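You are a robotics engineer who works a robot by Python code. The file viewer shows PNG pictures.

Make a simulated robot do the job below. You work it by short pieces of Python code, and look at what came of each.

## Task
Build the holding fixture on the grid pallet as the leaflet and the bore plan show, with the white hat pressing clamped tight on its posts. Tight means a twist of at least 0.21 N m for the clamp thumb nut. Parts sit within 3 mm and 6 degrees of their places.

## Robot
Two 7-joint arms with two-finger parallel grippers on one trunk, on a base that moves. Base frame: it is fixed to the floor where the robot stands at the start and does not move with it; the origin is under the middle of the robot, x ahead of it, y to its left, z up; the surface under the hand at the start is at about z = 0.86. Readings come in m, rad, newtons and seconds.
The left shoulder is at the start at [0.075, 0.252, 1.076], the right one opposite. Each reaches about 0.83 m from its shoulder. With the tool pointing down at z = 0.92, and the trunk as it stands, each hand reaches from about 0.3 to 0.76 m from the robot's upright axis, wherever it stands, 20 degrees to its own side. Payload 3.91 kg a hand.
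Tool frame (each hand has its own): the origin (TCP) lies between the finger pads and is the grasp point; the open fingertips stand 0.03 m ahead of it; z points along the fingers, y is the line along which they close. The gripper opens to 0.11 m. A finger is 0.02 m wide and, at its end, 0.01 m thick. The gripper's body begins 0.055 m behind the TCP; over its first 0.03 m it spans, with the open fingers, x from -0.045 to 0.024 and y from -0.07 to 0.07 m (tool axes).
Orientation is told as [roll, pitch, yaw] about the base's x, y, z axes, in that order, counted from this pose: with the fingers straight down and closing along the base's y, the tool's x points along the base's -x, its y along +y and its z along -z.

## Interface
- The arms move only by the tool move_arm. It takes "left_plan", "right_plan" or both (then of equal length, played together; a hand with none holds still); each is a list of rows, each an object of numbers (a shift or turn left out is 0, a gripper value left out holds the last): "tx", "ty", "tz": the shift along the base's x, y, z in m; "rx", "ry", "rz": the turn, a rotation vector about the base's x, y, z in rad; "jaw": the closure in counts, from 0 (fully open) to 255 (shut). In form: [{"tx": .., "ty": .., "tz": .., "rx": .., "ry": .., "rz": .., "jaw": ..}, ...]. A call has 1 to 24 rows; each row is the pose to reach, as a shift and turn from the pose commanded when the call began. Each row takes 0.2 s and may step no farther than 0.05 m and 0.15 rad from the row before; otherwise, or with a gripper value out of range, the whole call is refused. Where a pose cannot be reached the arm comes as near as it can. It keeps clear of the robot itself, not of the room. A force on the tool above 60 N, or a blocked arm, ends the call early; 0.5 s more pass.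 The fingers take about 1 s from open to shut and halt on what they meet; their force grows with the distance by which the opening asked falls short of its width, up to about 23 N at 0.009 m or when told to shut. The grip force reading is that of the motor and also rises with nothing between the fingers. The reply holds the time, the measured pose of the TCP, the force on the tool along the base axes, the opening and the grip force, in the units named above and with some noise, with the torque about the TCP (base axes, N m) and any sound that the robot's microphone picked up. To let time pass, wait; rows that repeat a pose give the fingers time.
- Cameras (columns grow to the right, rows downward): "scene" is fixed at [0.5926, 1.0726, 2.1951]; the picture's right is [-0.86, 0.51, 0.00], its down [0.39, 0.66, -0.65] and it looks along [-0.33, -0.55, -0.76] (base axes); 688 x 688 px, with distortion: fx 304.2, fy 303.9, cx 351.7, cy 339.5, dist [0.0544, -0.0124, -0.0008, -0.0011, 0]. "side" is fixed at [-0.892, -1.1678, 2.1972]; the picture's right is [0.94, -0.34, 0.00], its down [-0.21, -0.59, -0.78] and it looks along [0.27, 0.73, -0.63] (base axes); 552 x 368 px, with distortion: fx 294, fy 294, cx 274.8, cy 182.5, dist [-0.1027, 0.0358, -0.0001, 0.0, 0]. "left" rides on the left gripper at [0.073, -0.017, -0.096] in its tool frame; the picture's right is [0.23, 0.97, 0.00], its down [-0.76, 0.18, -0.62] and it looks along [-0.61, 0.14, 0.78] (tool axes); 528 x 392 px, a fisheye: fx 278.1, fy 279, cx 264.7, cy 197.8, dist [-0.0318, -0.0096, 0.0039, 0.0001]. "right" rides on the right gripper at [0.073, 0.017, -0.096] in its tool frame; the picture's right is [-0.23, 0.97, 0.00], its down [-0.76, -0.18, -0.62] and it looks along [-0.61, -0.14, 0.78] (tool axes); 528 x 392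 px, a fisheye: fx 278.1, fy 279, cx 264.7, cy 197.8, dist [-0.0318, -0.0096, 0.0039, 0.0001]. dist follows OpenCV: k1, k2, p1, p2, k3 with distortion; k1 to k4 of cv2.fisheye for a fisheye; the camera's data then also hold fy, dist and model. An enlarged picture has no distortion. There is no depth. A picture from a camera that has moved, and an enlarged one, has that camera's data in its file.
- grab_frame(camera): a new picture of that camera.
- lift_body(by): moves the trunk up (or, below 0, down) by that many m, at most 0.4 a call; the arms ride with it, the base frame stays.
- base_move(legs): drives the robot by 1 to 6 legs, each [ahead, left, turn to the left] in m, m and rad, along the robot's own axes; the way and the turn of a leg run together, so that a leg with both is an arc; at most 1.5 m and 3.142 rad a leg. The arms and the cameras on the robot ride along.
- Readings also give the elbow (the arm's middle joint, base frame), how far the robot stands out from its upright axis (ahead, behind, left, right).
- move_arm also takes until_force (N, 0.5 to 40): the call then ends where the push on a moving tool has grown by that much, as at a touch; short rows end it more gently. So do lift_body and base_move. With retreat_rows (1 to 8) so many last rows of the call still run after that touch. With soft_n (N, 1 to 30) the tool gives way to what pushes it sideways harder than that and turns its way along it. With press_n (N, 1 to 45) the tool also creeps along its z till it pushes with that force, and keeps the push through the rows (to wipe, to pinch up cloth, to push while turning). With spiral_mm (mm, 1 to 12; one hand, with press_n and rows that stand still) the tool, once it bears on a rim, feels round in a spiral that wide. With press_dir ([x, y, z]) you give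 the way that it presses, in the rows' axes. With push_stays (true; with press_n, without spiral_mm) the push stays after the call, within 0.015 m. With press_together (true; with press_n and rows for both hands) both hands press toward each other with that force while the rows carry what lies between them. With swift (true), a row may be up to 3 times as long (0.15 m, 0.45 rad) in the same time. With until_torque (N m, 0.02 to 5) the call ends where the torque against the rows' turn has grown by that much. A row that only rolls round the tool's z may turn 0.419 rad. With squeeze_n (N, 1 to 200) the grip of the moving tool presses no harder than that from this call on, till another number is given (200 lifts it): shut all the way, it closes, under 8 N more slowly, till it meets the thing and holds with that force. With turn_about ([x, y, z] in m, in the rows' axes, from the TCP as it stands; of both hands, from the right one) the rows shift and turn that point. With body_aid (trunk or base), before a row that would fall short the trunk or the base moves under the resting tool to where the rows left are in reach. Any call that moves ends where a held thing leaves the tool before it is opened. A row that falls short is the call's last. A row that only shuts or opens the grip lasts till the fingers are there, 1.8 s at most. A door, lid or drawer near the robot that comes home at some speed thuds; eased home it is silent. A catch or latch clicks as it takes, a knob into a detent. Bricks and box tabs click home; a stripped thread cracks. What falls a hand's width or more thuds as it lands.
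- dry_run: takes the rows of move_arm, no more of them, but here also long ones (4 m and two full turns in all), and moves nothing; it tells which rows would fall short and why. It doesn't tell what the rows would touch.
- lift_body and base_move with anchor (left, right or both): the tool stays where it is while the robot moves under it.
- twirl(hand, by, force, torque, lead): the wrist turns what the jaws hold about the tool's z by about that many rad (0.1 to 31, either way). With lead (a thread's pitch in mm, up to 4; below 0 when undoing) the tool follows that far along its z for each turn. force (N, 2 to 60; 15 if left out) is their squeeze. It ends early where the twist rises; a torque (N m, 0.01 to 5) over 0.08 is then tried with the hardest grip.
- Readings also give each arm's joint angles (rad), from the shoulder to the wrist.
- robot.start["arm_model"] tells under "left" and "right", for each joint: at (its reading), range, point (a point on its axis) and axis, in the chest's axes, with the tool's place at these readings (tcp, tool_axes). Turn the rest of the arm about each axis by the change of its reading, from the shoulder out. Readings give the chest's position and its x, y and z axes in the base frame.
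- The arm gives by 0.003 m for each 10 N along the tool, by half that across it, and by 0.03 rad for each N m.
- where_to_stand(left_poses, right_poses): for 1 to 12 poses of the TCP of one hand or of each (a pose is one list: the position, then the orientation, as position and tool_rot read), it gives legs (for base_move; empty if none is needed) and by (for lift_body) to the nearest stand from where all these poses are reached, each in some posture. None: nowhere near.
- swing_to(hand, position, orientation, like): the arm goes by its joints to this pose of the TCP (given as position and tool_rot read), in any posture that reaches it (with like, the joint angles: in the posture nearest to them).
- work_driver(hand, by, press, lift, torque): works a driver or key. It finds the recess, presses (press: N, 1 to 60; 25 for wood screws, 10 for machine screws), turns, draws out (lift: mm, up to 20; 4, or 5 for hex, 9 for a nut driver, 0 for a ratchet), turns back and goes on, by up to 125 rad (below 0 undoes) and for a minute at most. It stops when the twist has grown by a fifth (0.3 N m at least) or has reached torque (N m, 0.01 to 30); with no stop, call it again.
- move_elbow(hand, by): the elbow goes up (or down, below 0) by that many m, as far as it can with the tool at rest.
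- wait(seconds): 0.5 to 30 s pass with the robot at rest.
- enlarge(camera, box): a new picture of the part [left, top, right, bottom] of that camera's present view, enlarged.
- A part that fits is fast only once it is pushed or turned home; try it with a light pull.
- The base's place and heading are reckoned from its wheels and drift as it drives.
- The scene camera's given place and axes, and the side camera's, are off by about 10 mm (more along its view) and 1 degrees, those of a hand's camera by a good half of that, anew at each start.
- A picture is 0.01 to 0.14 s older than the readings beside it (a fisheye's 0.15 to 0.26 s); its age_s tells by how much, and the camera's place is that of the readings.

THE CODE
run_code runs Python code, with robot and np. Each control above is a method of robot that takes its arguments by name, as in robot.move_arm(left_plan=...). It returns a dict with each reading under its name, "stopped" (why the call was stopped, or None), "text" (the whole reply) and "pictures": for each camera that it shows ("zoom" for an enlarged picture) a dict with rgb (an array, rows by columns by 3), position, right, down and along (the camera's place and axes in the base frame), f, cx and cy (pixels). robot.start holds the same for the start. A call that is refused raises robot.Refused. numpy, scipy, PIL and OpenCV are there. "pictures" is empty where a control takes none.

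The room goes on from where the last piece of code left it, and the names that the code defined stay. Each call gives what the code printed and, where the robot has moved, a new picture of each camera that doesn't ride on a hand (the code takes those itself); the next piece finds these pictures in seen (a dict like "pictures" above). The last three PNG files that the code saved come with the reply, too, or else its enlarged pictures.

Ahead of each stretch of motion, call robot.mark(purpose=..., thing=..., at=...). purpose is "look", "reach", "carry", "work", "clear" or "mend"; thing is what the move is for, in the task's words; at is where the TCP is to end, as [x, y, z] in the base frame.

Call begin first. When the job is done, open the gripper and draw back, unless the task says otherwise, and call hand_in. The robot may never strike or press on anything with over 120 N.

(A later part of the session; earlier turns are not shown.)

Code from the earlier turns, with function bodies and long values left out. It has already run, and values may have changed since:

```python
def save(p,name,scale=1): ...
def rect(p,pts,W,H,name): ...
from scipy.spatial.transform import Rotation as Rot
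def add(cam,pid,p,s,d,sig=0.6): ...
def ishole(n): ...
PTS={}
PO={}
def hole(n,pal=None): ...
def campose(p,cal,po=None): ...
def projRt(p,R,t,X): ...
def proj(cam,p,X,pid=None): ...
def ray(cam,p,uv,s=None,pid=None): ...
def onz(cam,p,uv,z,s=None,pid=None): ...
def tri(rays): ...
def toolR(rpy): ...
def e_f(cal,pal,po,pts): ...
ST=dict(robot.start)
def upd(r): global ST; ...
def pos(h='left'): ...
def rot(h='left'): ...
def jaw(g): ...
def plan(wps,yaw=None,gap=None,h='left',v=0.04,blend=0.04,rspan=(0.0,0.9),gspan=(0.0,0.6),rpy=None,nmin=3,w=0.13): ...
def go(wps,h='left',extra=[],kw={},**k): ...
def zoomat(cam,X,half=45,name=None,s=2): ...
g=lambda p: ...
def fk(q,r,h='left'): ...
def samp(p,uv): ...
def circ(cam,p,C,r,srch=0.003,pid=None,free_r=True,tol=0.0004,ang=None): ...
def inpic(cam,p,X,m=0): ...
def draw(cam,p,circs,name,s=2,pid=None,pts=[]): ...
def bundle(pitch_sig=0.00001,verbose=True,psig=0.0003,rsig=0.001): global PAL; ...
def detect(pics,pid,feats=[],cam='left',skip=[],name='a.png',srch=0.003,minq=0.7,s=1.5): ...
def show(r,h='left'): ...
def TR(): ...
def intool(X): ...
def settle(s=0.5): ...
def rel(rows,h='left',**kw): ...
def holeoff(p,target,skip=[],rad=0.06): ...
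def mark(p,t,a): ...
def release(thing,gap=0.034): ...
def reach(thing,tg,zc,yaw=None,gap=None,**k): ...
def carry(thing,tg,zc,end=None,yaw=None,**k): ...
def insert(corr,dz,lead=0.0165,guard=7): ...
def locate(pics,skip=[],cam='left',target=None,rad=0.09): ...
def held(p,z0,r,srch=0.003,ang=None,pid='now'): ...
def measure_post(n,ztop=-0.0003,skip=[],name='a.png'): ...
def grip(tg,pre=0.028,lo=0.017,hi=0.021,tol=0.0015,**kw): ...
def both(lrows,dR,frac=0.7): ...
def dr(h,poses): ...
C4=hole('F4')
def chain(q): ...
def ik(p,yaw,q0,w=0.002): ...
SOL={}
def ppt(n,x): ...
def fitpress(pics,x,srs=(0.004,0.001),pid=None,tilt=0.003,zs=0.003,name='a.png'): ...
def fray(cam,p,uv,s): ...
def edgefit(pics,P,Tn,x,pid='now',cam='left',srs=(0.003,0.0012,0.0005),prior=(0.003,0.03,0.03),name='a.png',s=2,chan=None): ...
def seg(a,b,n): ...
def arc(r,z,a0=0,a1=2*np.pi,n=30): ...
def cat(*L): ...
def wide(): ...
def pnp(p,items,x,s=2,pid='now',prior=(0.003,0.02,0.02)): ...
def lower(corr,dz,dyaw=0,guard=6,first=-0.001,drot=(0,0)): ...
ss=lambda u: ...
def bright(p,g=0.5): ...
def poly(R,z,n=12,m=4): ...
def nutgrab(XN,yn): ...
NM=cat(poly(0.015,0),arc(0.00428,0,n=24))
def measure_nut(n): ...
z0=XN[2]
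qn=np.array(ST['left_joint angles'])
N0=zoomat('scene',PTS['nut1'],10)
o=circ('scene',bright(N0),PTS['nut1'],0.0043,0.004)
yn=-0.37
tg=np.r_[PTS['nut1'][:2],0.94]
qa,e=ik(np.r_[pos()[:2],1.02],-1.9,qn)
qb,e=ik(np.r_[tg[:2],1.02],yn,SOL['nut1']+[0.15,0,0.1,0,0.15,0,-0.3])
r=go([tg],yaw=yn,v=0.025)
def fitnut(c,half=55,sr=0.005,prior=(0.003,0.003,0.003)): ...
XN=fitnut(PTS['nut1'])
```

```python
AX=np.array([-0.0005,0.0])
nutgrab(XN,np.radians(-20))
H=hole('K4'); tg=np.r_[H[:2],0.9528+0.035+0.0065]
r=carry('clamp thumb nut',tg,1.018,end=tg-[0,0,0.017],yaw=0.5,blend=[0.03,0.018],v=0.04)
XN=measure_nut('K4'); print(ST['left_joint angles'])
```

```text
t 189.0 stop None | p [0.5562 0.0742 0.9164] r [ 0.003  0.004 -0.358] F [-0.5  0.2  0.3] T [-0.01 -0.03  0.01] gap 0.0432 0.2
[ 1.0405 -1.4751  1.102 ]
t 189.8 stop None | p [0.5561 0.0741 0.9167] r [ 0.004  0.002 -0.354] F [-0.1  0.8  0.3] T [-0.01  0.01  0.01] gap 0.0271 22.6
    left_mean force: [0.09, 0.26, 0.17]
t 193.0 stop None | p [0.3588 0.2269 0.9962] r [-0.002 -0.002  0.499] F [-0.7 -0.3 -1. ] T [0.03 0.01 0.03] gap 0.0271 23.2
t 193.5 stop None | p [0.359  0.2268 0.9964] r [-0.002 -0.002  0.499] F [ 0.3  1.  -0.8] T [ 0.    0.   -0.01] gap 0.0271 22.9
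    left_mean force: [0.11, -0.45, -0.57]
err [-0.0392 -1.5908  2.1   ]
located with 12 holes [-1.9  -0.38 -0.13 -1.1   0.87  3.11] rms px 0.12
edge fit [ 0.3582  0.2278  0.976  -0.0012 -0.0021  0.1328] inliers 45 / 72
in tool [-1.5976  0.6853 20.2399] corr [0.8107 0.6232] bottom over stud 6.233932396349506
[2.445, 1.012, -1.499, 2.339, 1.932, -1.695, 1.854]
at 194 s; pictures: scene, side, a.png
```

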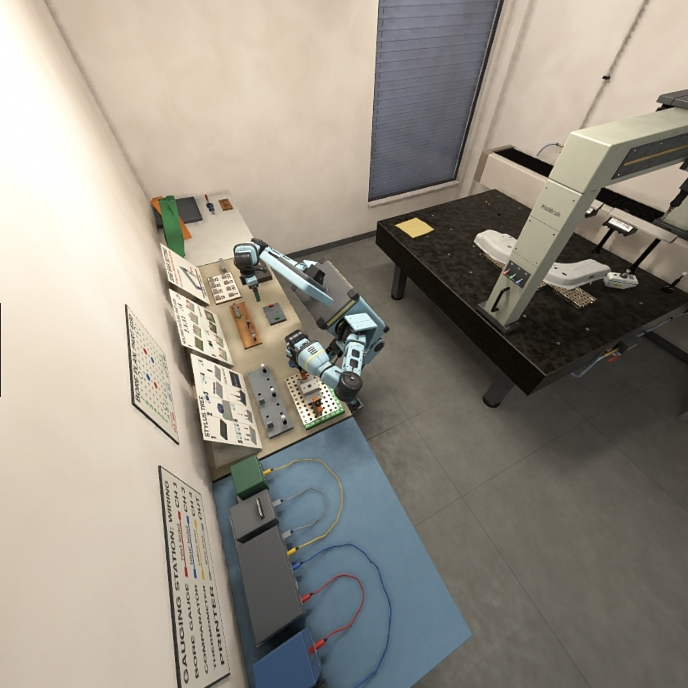

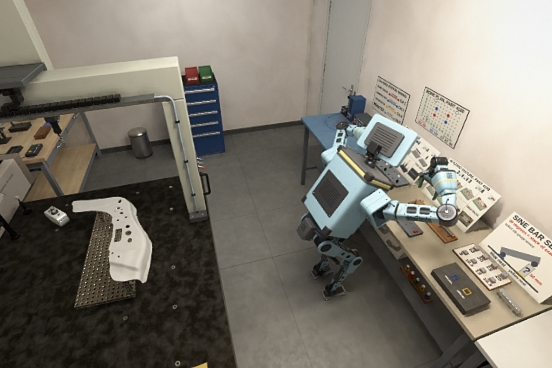

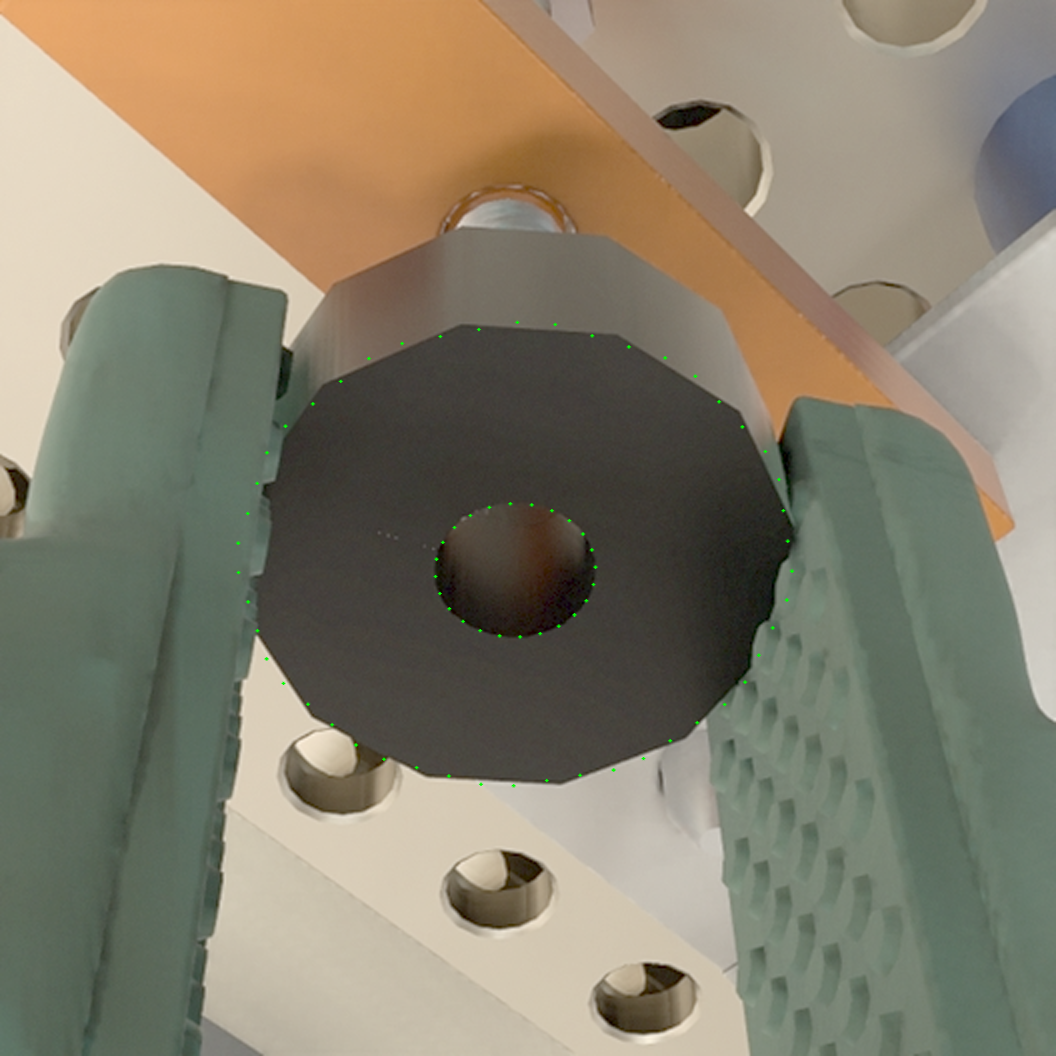

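```python
N1=bright(zoomat('left',XN[:3],62))
XN=edgefit([N1],*NM,np.r_[XN[:3],0,0,np.radians(22.6)],srs=(0.0007,0.0004),prior=(0.003,0.01,0.01)); c=(H-XN[:3])[:2]; over=XN[2]-0.017-0.9528; print(c*1000,over)
assert np.abs(c).max()<0.0015
zb=pos()[2]-over
r=rel([dict(tx=c[0],ty=c[1],tz=-0.002),dict(tx=c[0],ty=c[1],tz=-over),dict(tx=c[0],ty=c[1],tz=-over-0.003),dict(tx=c[0],ty=c[1],tz=-over-0.015)],until_force=4)
print('depth on stud',(zb-pos()[2])*1000)
XN=measure_nut('K4')
```

```text
edge fit [ 0.3584  0.228   0.9757 -0.0006 -0.0036  0.38  ] inliers 57 / 72
[0.6308 0.4371] 0.005884355969739463
t 195.3 stop stopped in row 4 (left hand): the force on the tool changed by as much as was asked; the commanded pose now lies on the row's line, as far along as the tool got | p [0.3596 0.2286 0.9793] r [-0.008 -0.005  0.499] F [ 0.6 -4.1 -0.2] T [-0.06 -0.01  0.04] gap 0.0271 23.1
    stopped in row 4 (left hand): the force on the tool changed by as much as was asked; the commanded pose now lies on the row's line, as far along as the tool got
depth on stud 11.215644030260542
located with 17 holes [-1.29 -1.25 -0.22  0.29  2.76  0.59] rms px 0.12
edge fit [ 0.3583  0.2278  0.9602  0.0012 -0.004   0.2446] inliers 41 / 72
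in tool [-0.1581  0.5618 18.8564] corr [0.7015 0.5603] bottom over stud -9.580405977237305
at 195 s; pictures: scene, side, a.png
```

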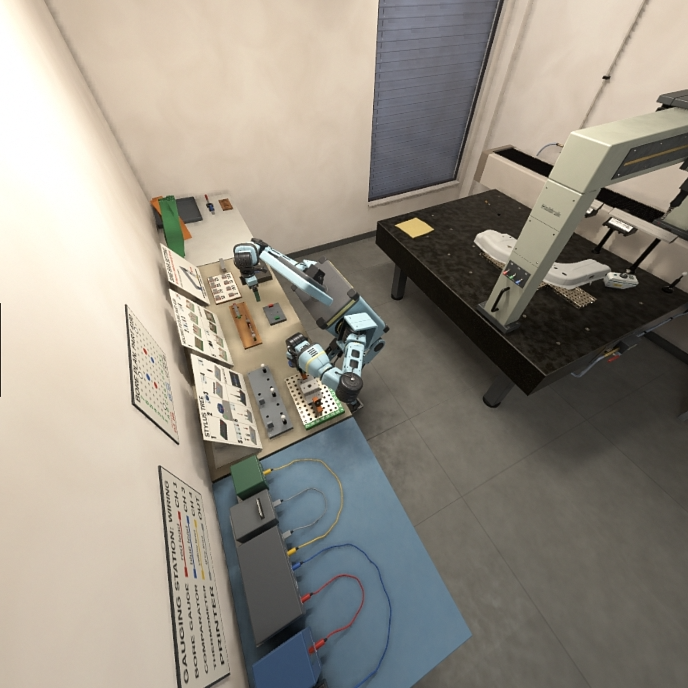

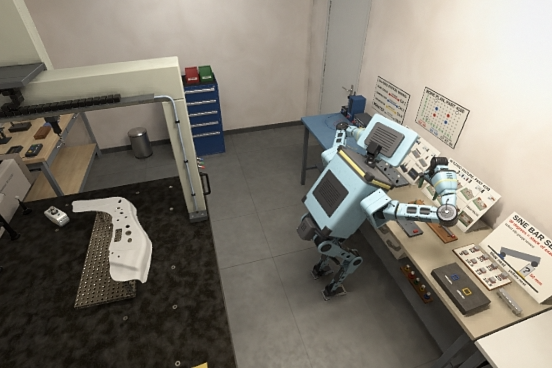

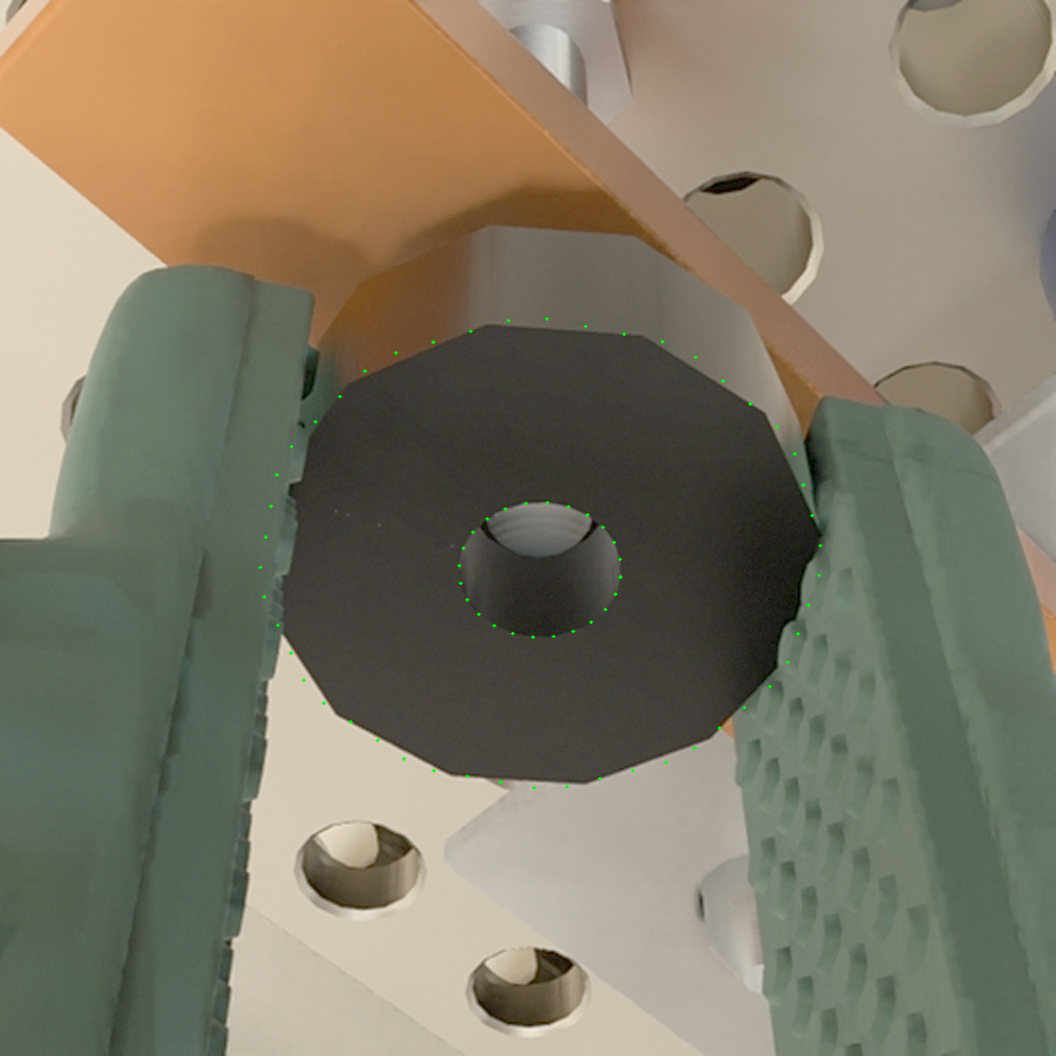

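```python
mark('work','clamp thumb nut',np.r_[H[:2],0.974])
r=rel([dict(ty=-0.001,tz=-0.0005,rx=0.004,ry=0.003)])
r=upd(robot.twirl(hand='left',by=30,lead=1.25,torque=0.29)); show(r); print(r['left_joint angles'],r['left_elbow'])
settle()
XN=measure_nut('K4')
p=zoomat('scene',C4+[0,0,0.04],32,'b.png',2)
```

```text
t 195.6 stop None | p [0.3596 0.2285 0.9793] r [-0.004 -0.003  0.499] F [ 1.1 -1.7 -0.1] T [-0.14 -0.16  0.03] gap 0.0271 23.5
t 254.5 stop the twist at the wrist rose to the torque asked for | p [0.3585 0.2276 0.9733] r [-0.002  0.001 -2.302] F [ 0.1  0.7 -0.5] T [0.01 0.   0.01] gap 0.0429 0.0
    left_mean force: [0.13, -0.03, -0.26]
    fingers rolled: 25.744
    strokes: 10
    stopped: the twist at the wrist rose to the torque asked for
[1.874, 0.916, -0.939, 2.367, 1.782, -1.981, -0.855] [0.295, 0.5006, 1.0359]
t 255.0 stop None | p [0.3585 0.2276 0.9733] r [-0.002  0.001 -2.302] F [-0.7  0.   0.6] T [ 0.01 -0.02  0.01] gap 0.0429 0.1
    left_mean force: [-0.46, -0.09, 0.44]
located with 31 holes [ 3.57  0.17 -0.73  1.04 -1.69 -0.02] rms px 0.11
edge fit [ 0.359   0.2283  0.9537 -0.0033  0.0003  0.0026] inliers 67 / 72
in tool [-1.6463 -2.6371 18.8979] corr [0.0464 0.049 ] bottom over stud -16.128611877067268
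at 255 s; pictures: scene, side, a.png, b.png
```

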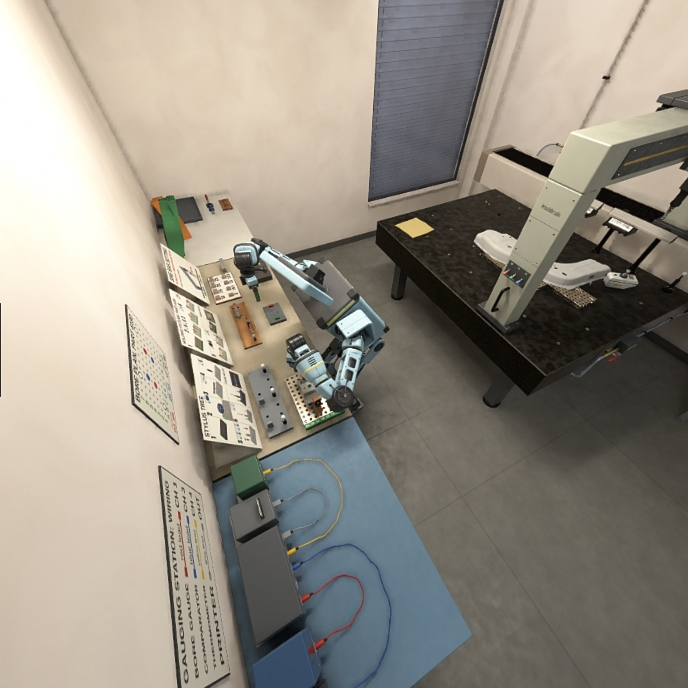

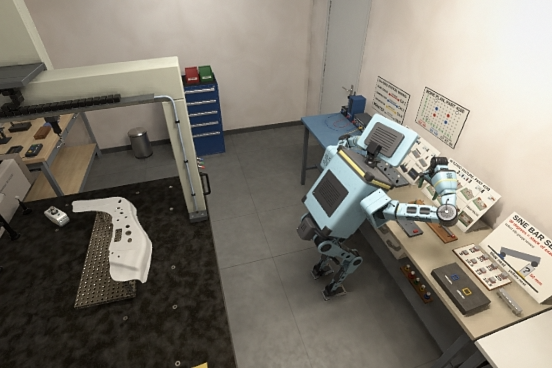

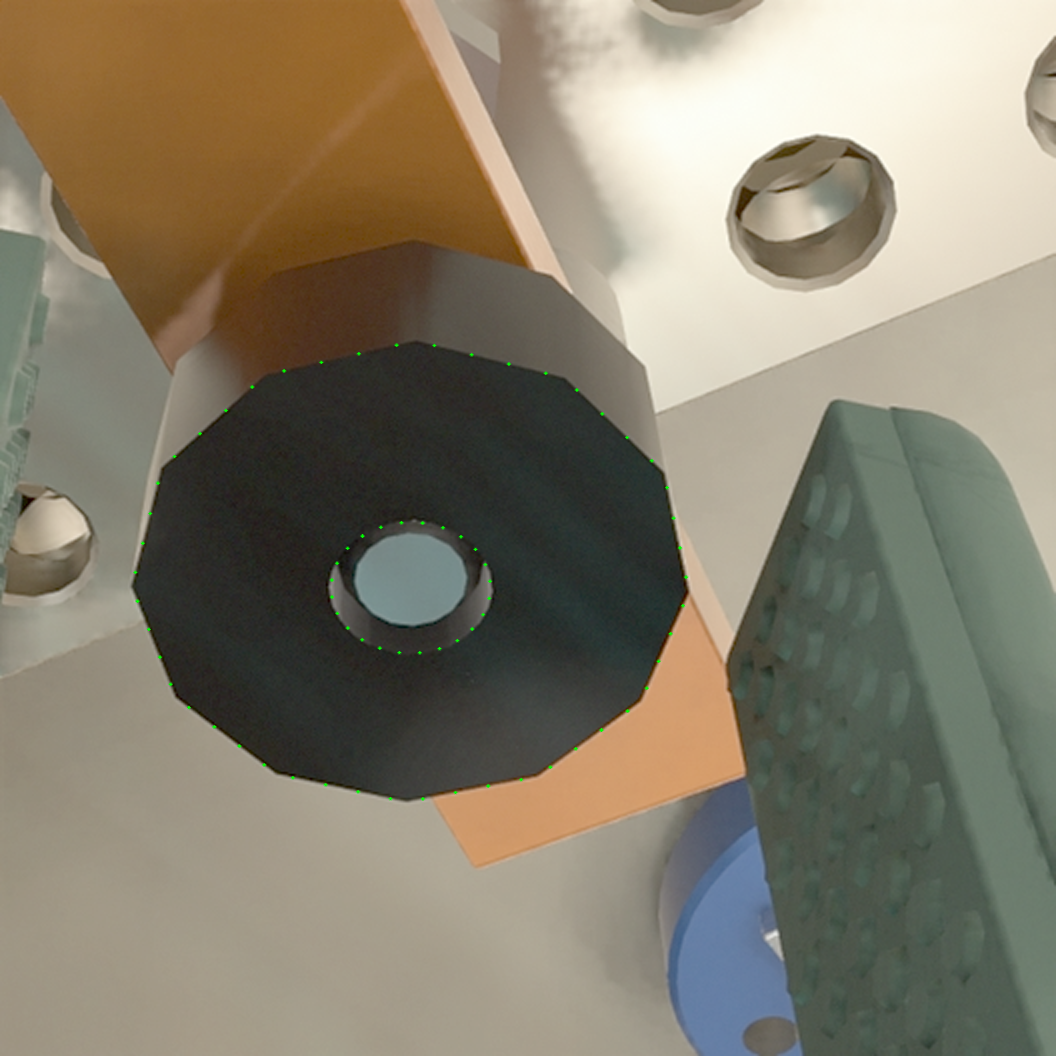

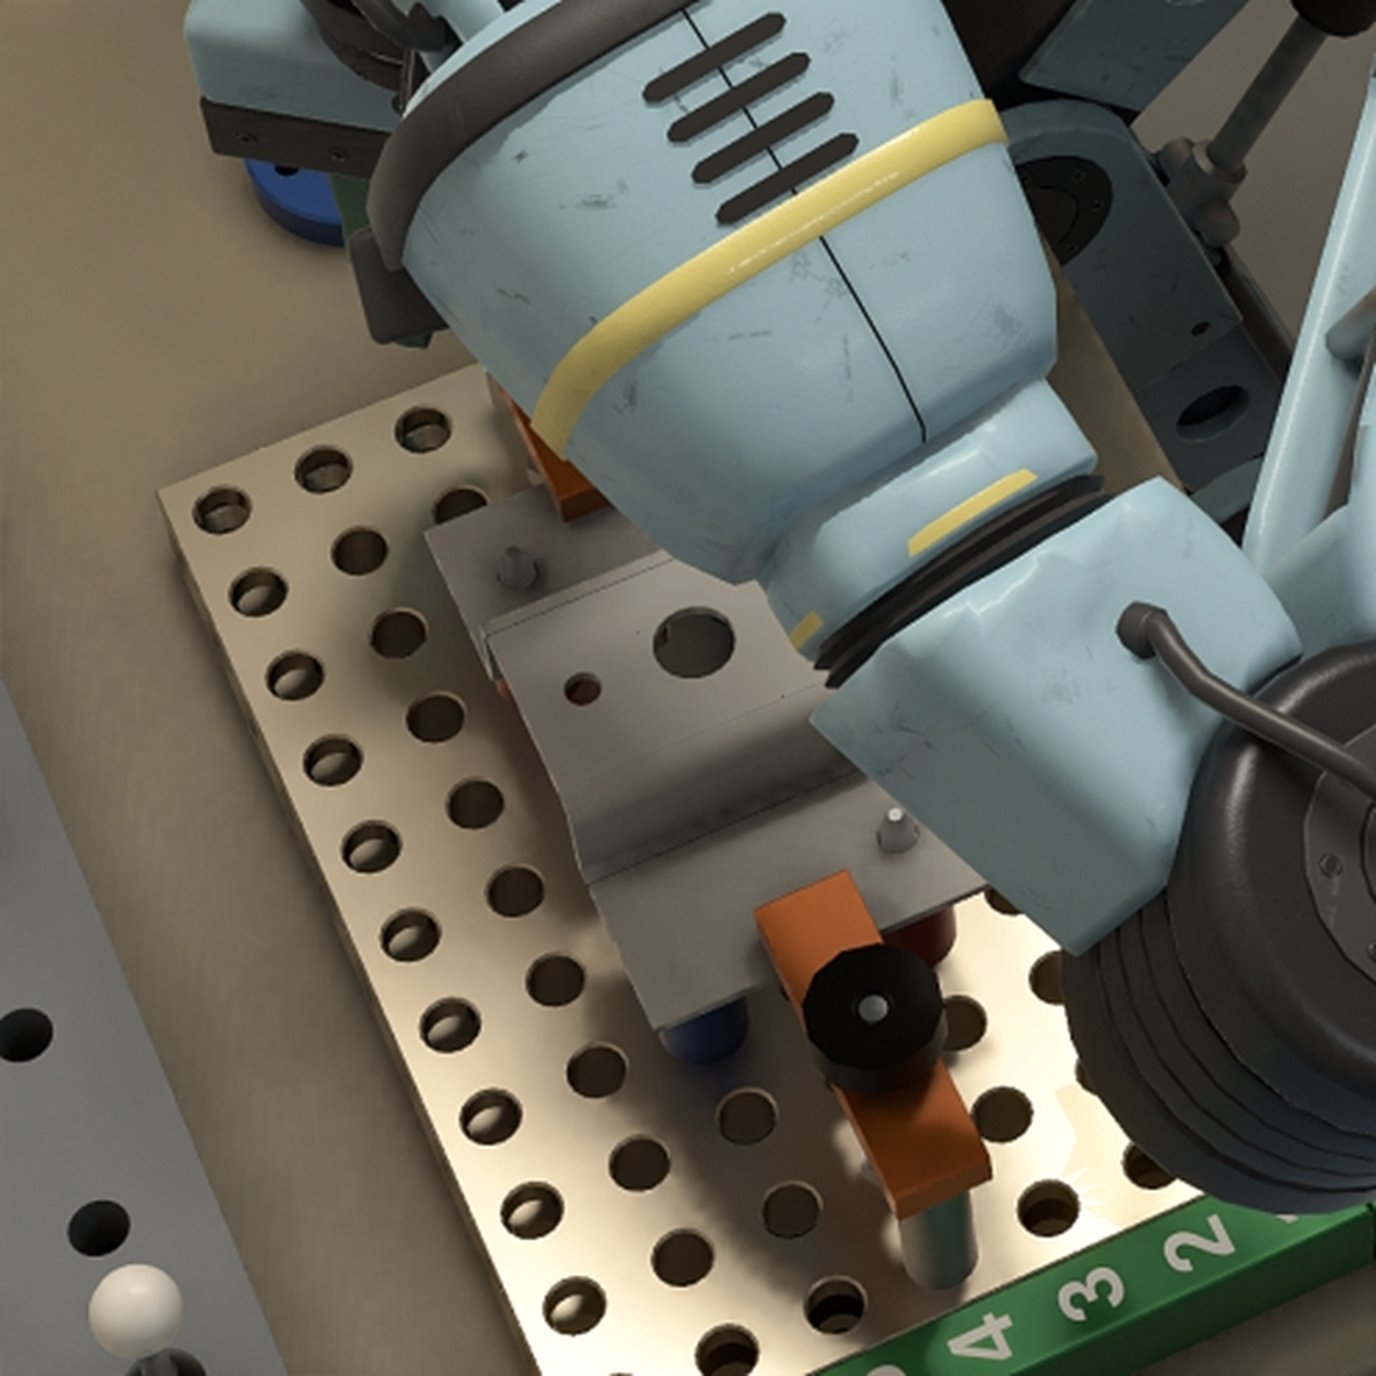

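```python
a0=XN[5]; q=intool(XN[:3]-PO['now'][:3]); d=TR()@np.r_[q[:2]-AX,0]*0.7
r=rel([dict(tx=d[0],ty=d[1],jaw=jaw(0.036)),dict(tx=d[0],ty=d[1],jaw=255)])
for i in range(8):
    tz=r['left_ft_torque'][2]
    if tz>=0.26: break
    st=-0.035 if tz<0.12 else -0.018
    r=rel([dict(rz=st),dict(rz=st)])
r=settle()
XN=measure_nut('K4'); print('nut turned by deg',(np.degrees(XN[5]-a0)+15)%30-15)
```

```text
t 255.7 stop None | p [0.3572 0.2277 0.9726] r [ 0.     0.001 -2.3  ] F [ 3.4 -1.5  0.6] T [-0.03  0.    0.06] gap 0.0278 23.2
t 256.2 stop None | p [0.3571 0.2277 0.9726] r [ 0.002  0.002 -2.322] F [ 4.6 -2.   0.7] T [-0.02 -0.02  0.32] gap 0.0278 23.0
t 256.7 stop None | p [0.3571 0.2277 0.9726] r [ 0.002  0.002 -2.323] F [ 4.4 -2.3 -0.2] T [0.   0.   0.22] gap 0.0278 23.1
    left_mean force: [4.46, -2.33, -0.03]
located with 33 holes [ 3.31  0.23 -0.86  0.02 -2.46  3.01] rms px 0.09
edge fit [ 0.359   0.2283  0.9537 -0.0025 -0.0031 -0.0221] inliers 56 / 72
in tool [-0.7194 -1.3614 18.0132] corr [0.0642 0.054 ] bottom over stud -16.07816493050851
nut turned by deg -1.4132884839149327
at 257 s; pictures: scene, side, a.png
```

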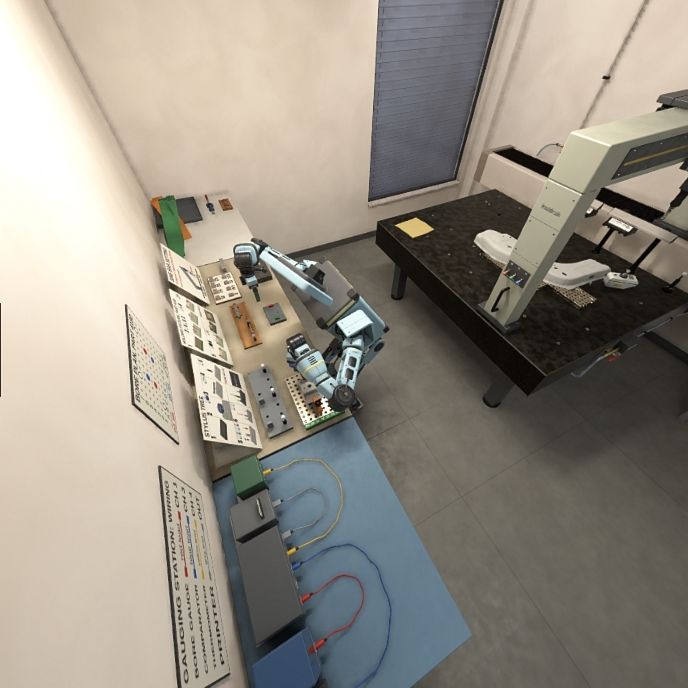

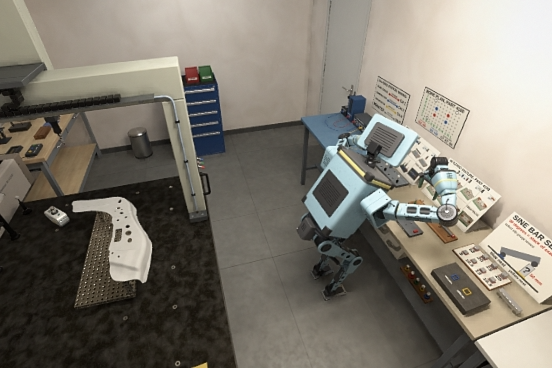

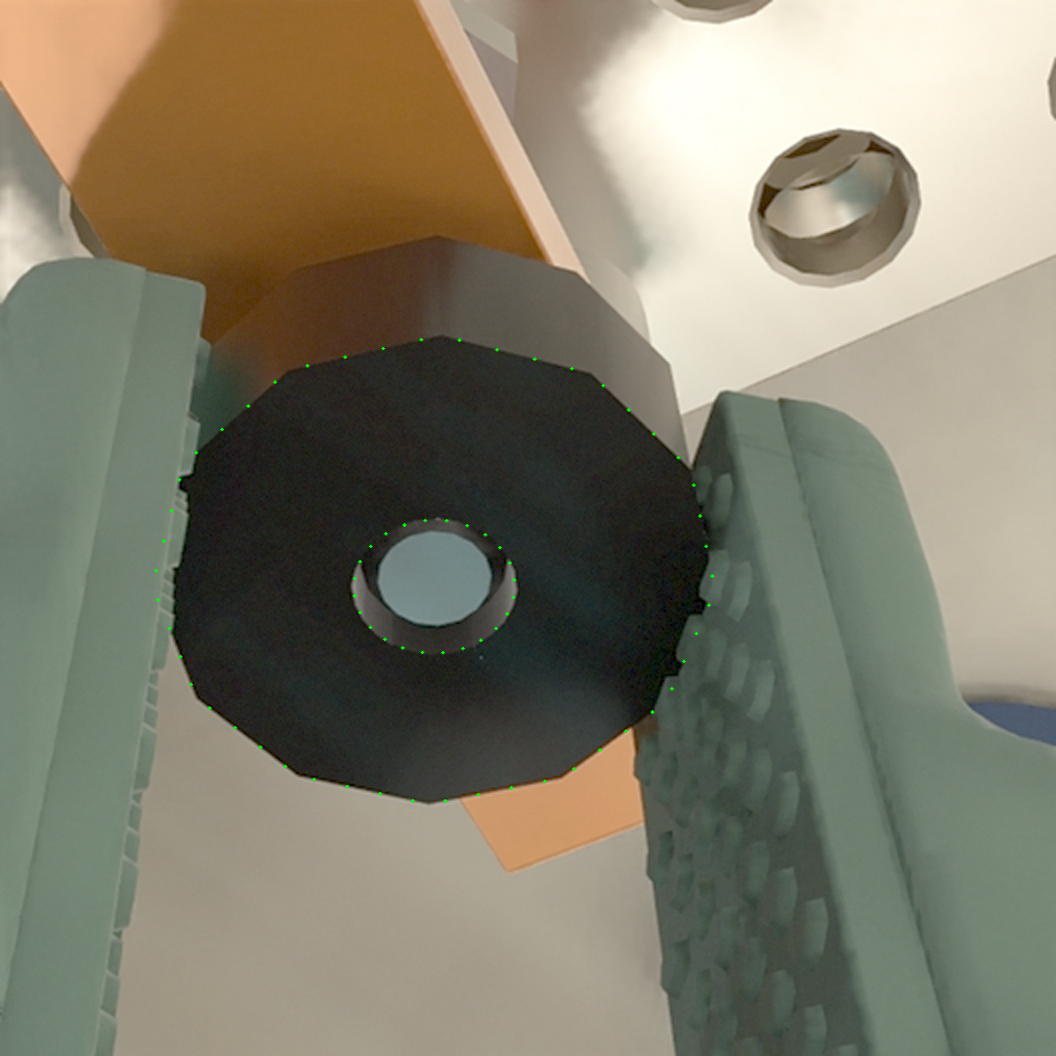

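```python
def nudge(st):
    r=rel([dict(rz=st/2),dict(rz=st),dict(rz=st)]); t1=r['left_ft_torque'][2]
    r=upd(robot.wait(seconds=0.5)); t2=r['left_ft_torque'][2]; print('   twist',t1,t2,[l for l in r['text'].split('\n') if 'sound' in l or 'heard' in l]); return t1,t2
for i in range(2):
    t1,t2=nudge(-0.04)
    if min(t1,t2)>=0.29: break
XN=measure_nut('K4'); print('nut turned by deg',(np.degrees(XN[5]-a0)+15)%30-15)
```

```text
t 257.4 stop None | p [0.3571 0.2278 0.9726] r [ 0.001  0.    -2.366] F [ 3.9 -5.2 -0.1] T [-0.02 -0.07  0.28] gap 0.0278 23.0
   twist 0.28 0.24 []
t 258.7 stop None | p [0.3574 0.2281 0.9726] r [ 0.    -0.005 -2.404] F [ 1.5 -3.8 -0.2] T [-0.09 -0.07  0.28] gap 0.0277 22.8
   twist 0.28 0.25 []
located with 31 holes [ 2.37  0.21 -0.18  1.11 -0.21  0.99] rms px 0.1
edge fit [ 0.359   0.2283  0.9537 -0.0025 -0.0002  0.4435] inliers 53 / 72
in tool [-0.4514 -0.5157 18.6887] corr [0.02   0.0657] bottom over stud -16.06297885737129
nut turned by deg -4.7374171796361395
at 259 s; pictures: scene, side, a.png
```

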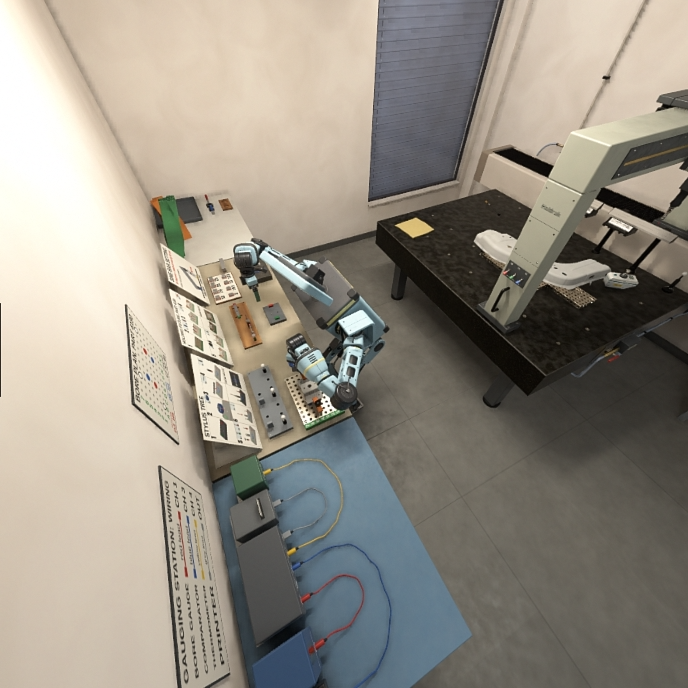

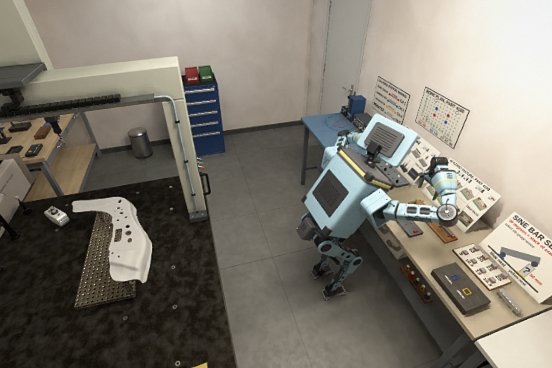

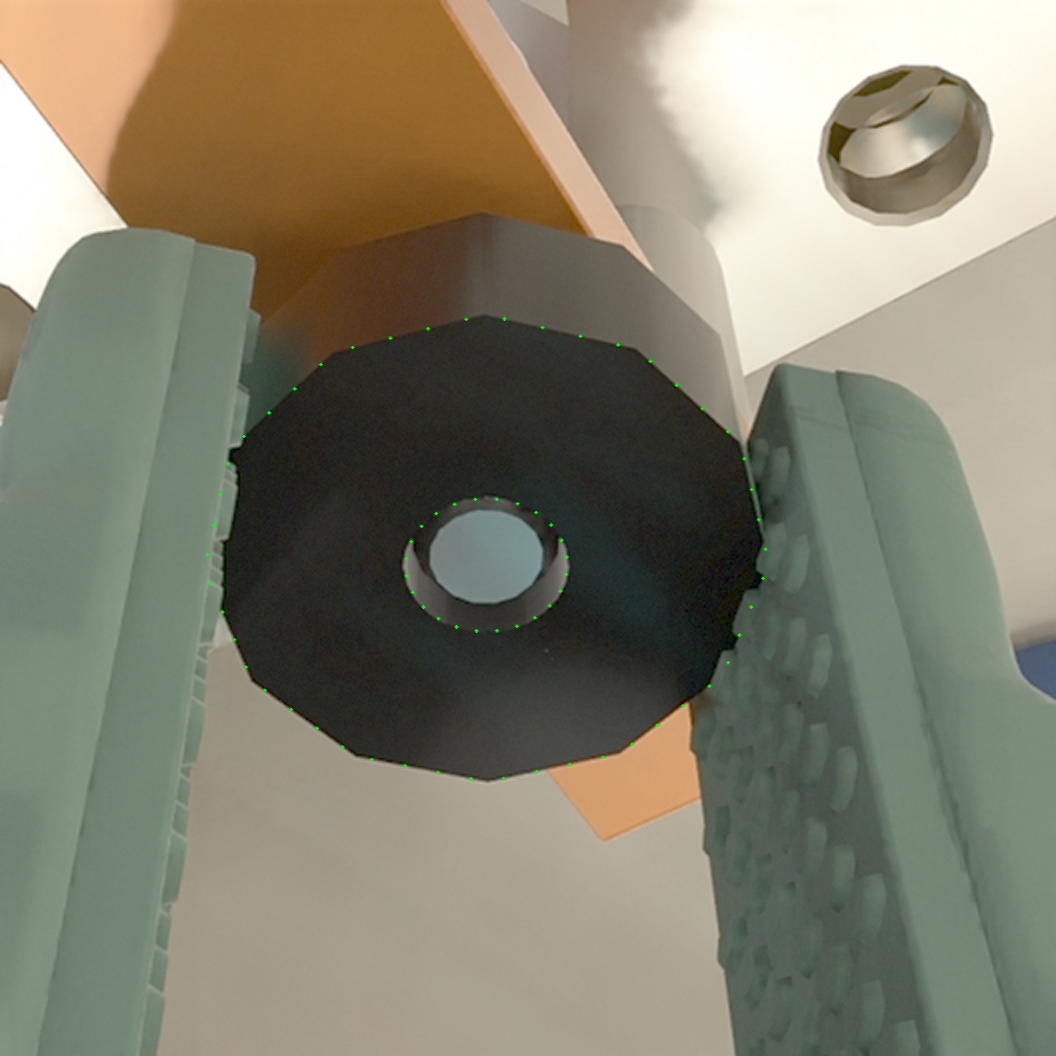

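```python
y0=ST['left_tool_rot'][2]; a1=XN[5]
r=rel([dict(rz=-0.025*k) for k in range(1,5)]+[dict(rz=-0.1)]); r=settle()
XN=measure_nut('K4'); print('hand',np.degrees(ST['left_tool_rot'][2]-y0),'nut',(np.degrees(XN[5]-a1)+15)%30-15)
```

```text
t 260.3 stop None | p [0.3578 0.2271 0.9714] r [ 0.004  0.    -2.503] F [ 7.  -0.5 -0.5] T [ 0.09 -0.08  0.24] gap 0.0286 22.7
t 260.8 stop None | p [0.3577 0.2271 0.9714] r [ 0.006  0.001 -2.507] F [ 5.8 -0.9  0.5] T [ 0.02 -0.03  0.23] gap 0.0286 22.7
    left_mean force: [5.89, -1.69, 0.26]
located with 26 holes [ 1.98 -0.82 -1.   -0.23 -1.21  2.03] rms px 0.09
edge fit [ 0.3591  0.2284  0.9538 -0.0017 -0.0016  0.4374] inliers 63 / 72
in tool [ 0.7789 -2.1756 16.5777] corr [-0.0496 -0.0367] bottom over stud -15.986626618841203
hand -5.786873730821314 nut -0.3494332214049898
at 261 s; pictures: scene, side, a.png
```

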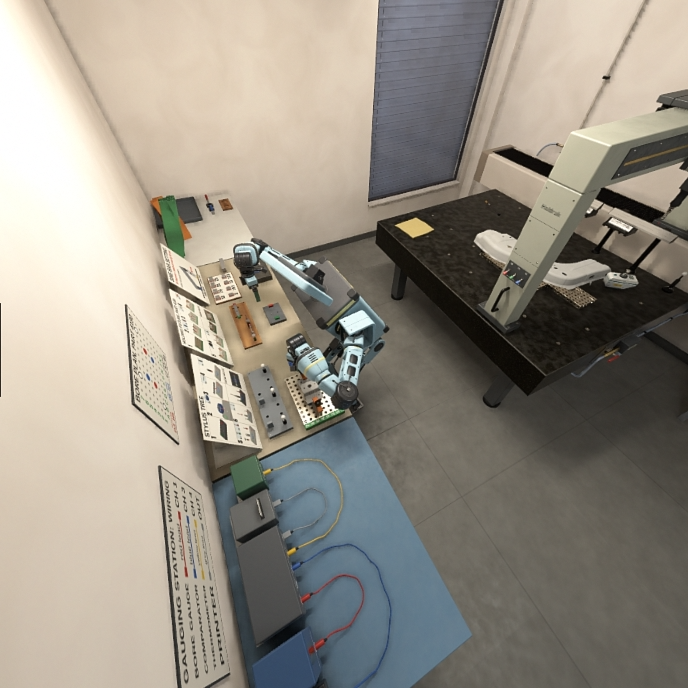

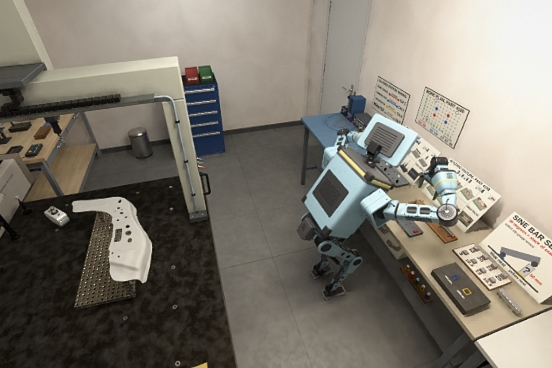

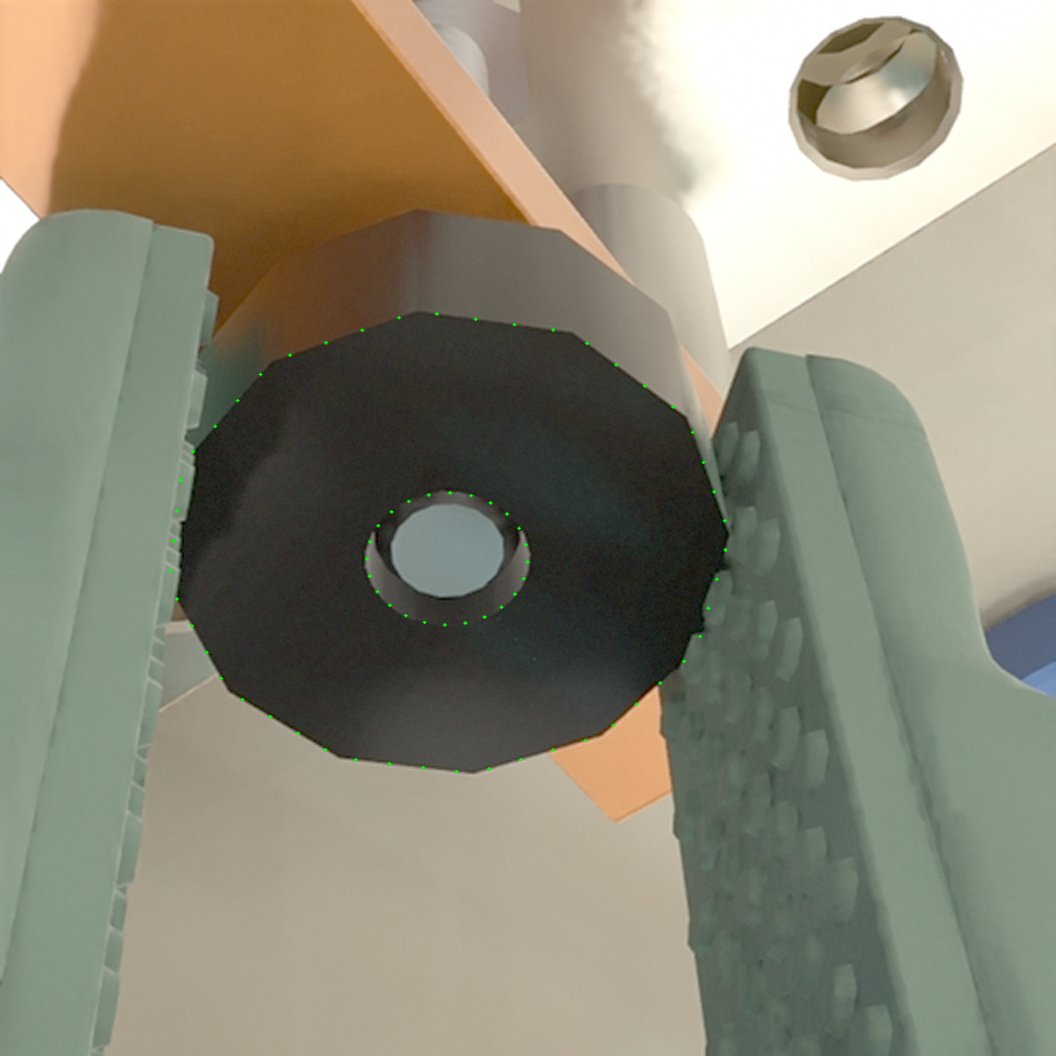

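```python
release('clamp thumb nut',0.046)
tg=np.array([0.3700,0.4277,0.9725])
d=robot.dry_run(left_plan=plan([np.r_[pos()[:2],1.012],np.r_[tg[:2],1.012],tg],yaw=-1.95))['text']; print(d); assert 'every row' in d
r=reach('clamp thumb nut',tg,1.012,yaw=-1.95,blend=0.018,v=0.035); settle(); print(ST['left_joint angles'],ST['left_elbow'])
XN=measure_nut('B4')
```

```text
t 262.2 stop None | p [0.3577 0.2271 0.9714] r [ 0.006  0.003 -2.504] F [-0.1 -0.1 -1.5] T [ 0.02 -0.01 -0.01] gap 0.0455 0.1
    left_mean force: [-0.4, -0.06, -0.15]
every row is in reach
t 264.6 stop None | p [0.3702 0.4299 0.9739] r [-0.009 -0.001 -1.97 ] F [-0.4  0.   0.3] T [-0.01  0.03  0.  ] gap 0.0455 0.1
err [0.2 2.2 1.4]
t 265.1 stop None | p [0.3701 0.4298 0.9742] r [-0.009  0.    -1.97 ] F [-0.3  0.7  0.4] T [0.04 0.   0.02] gap 0.0455 0.1
    left_mean force: [0.21, -0.34, -0.32]
[2.04, 1.534, -1.185, 2.155, 1.742, -1.831, -1.325] [0.1147, 0.5853, 1.0785]
located with 46 holes [ 3.14  0.89  0.02 -1.57  1.62  0.59] rms px 0.12
edge fit [ 0.3722  0.4286  0.9547  0.0046 -0.0004 -0.0078] inliers 55 / 72
in tool [-2.3387 -0.0081 19.5277] corr [-0.1628 -0.6254] bottom over stud -15.11098826657098
at 265 s; pictures: scene, side, a.png
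```

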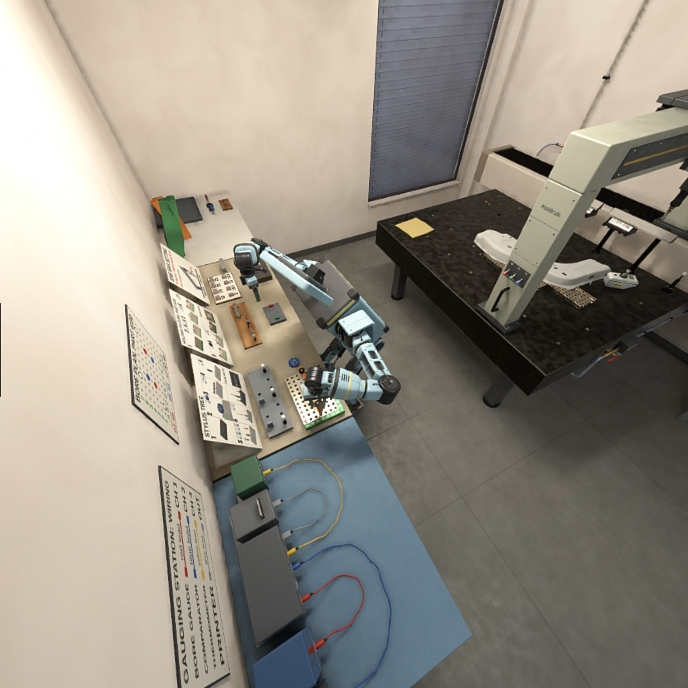

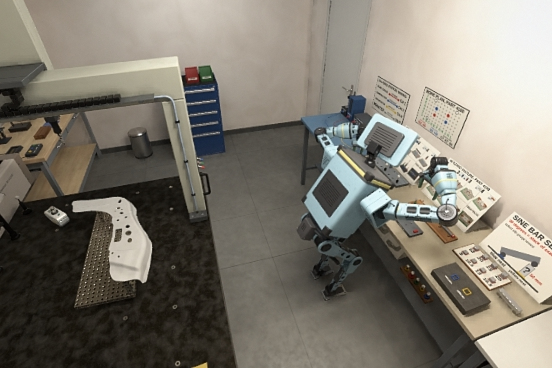

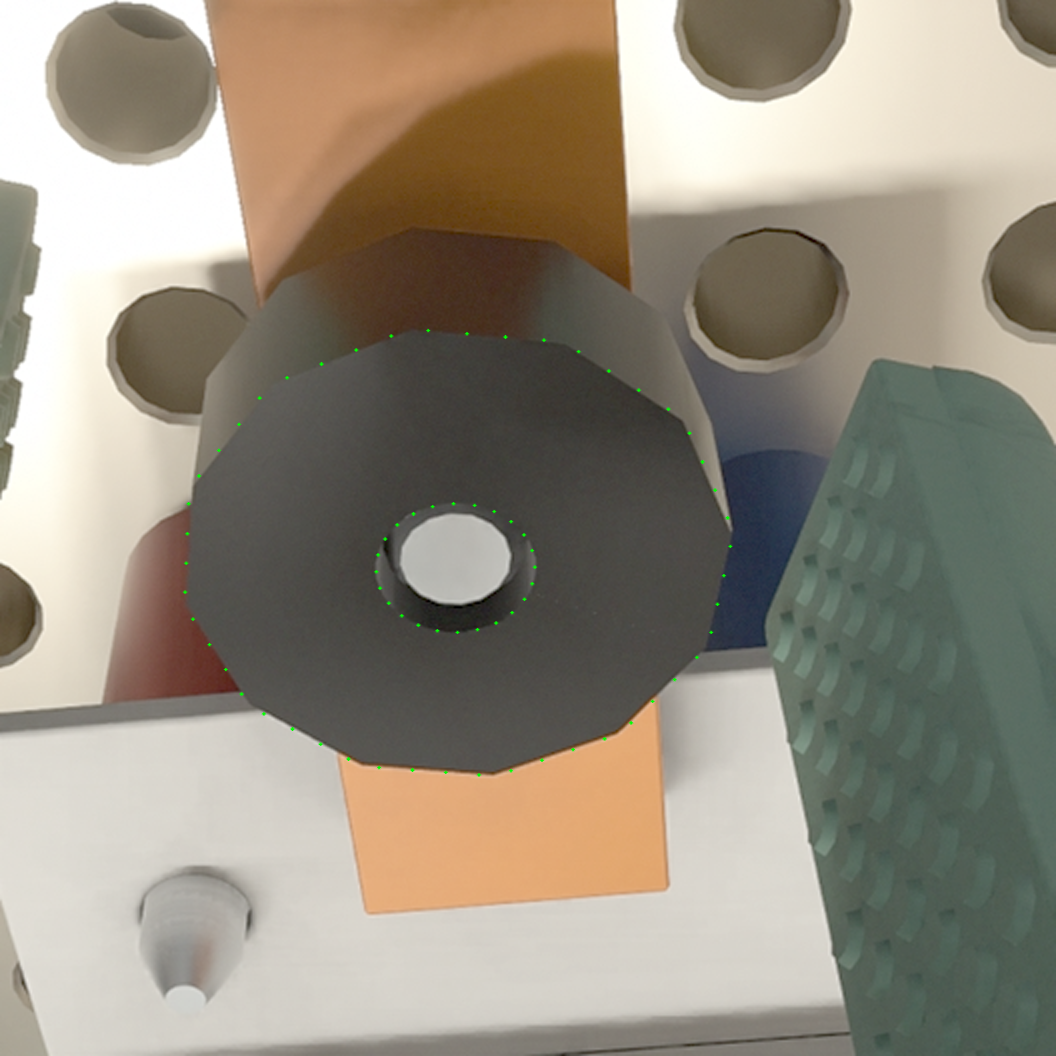

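```python
mark('work','clamp thumb nut',tg)
a0=0.5049
r=rel([dict(tx=-0.0004,ty=-0.0018,tz=-0.0015,rx=0.006,jaw=jaw(0.036)),dict(tx=-0.0004,ty=-0.0018,tz=-0.0015,rx=0.006,jaw=255)])
y0=ST['left_tool_rot'][2]
r=rel([dict(rz=-0.025*k) for k in range(1,5)]+[dict(rz=-0.1)]); r=settle()
XN=measure_nut('B4'); print('hand',np.degrees(ST['left_tool_rot'][2]-y0),'nut',(np.degrees(XN[5]-a0)+15)%30-15)
```

```text
t 265.9 stop None | p [0.3707 0.428  0.9721] r [-0.004  0.005 -1.965] F [ 4.6 -0.3  0.9] T [-0.05 -0.1  -0.05] gap 0.027 22.9
t 267.0 stop None | p [0.3708 0.4279 0.9721] r [-0.005  0.011 -2.044] F [4.6 2.4 0.2] T [-0.05 -0.16  0.36] gap 0.0274 23.0
t 267.5 stop None | p [0.3708 0.4279 0.9721] r [-0.002  0.009 -2.048] F [3.9 2.  0.5] T [ 0.04 -0.1   0.29] gap 0.027 22.9
    left_mean force: [4.34, 2.62, -0.12]
located with 42 holes [ 2.07  1.16 -0.5   0.93  0.06  3.61] rms px 0.11
edge fit [ 0.372   0.428   0.9539  0.0021 -0.0002  0.469 ] inliers 54 / 72
in tool [-1.4379 -0.2287 17.6865] corr [-0.0474 -0.059 ] bottom over stud -15.895481464148876
hand -4.75554969958583 nut -2.0568517758551543
at 268 s; pictures: scene, side, a.png
```

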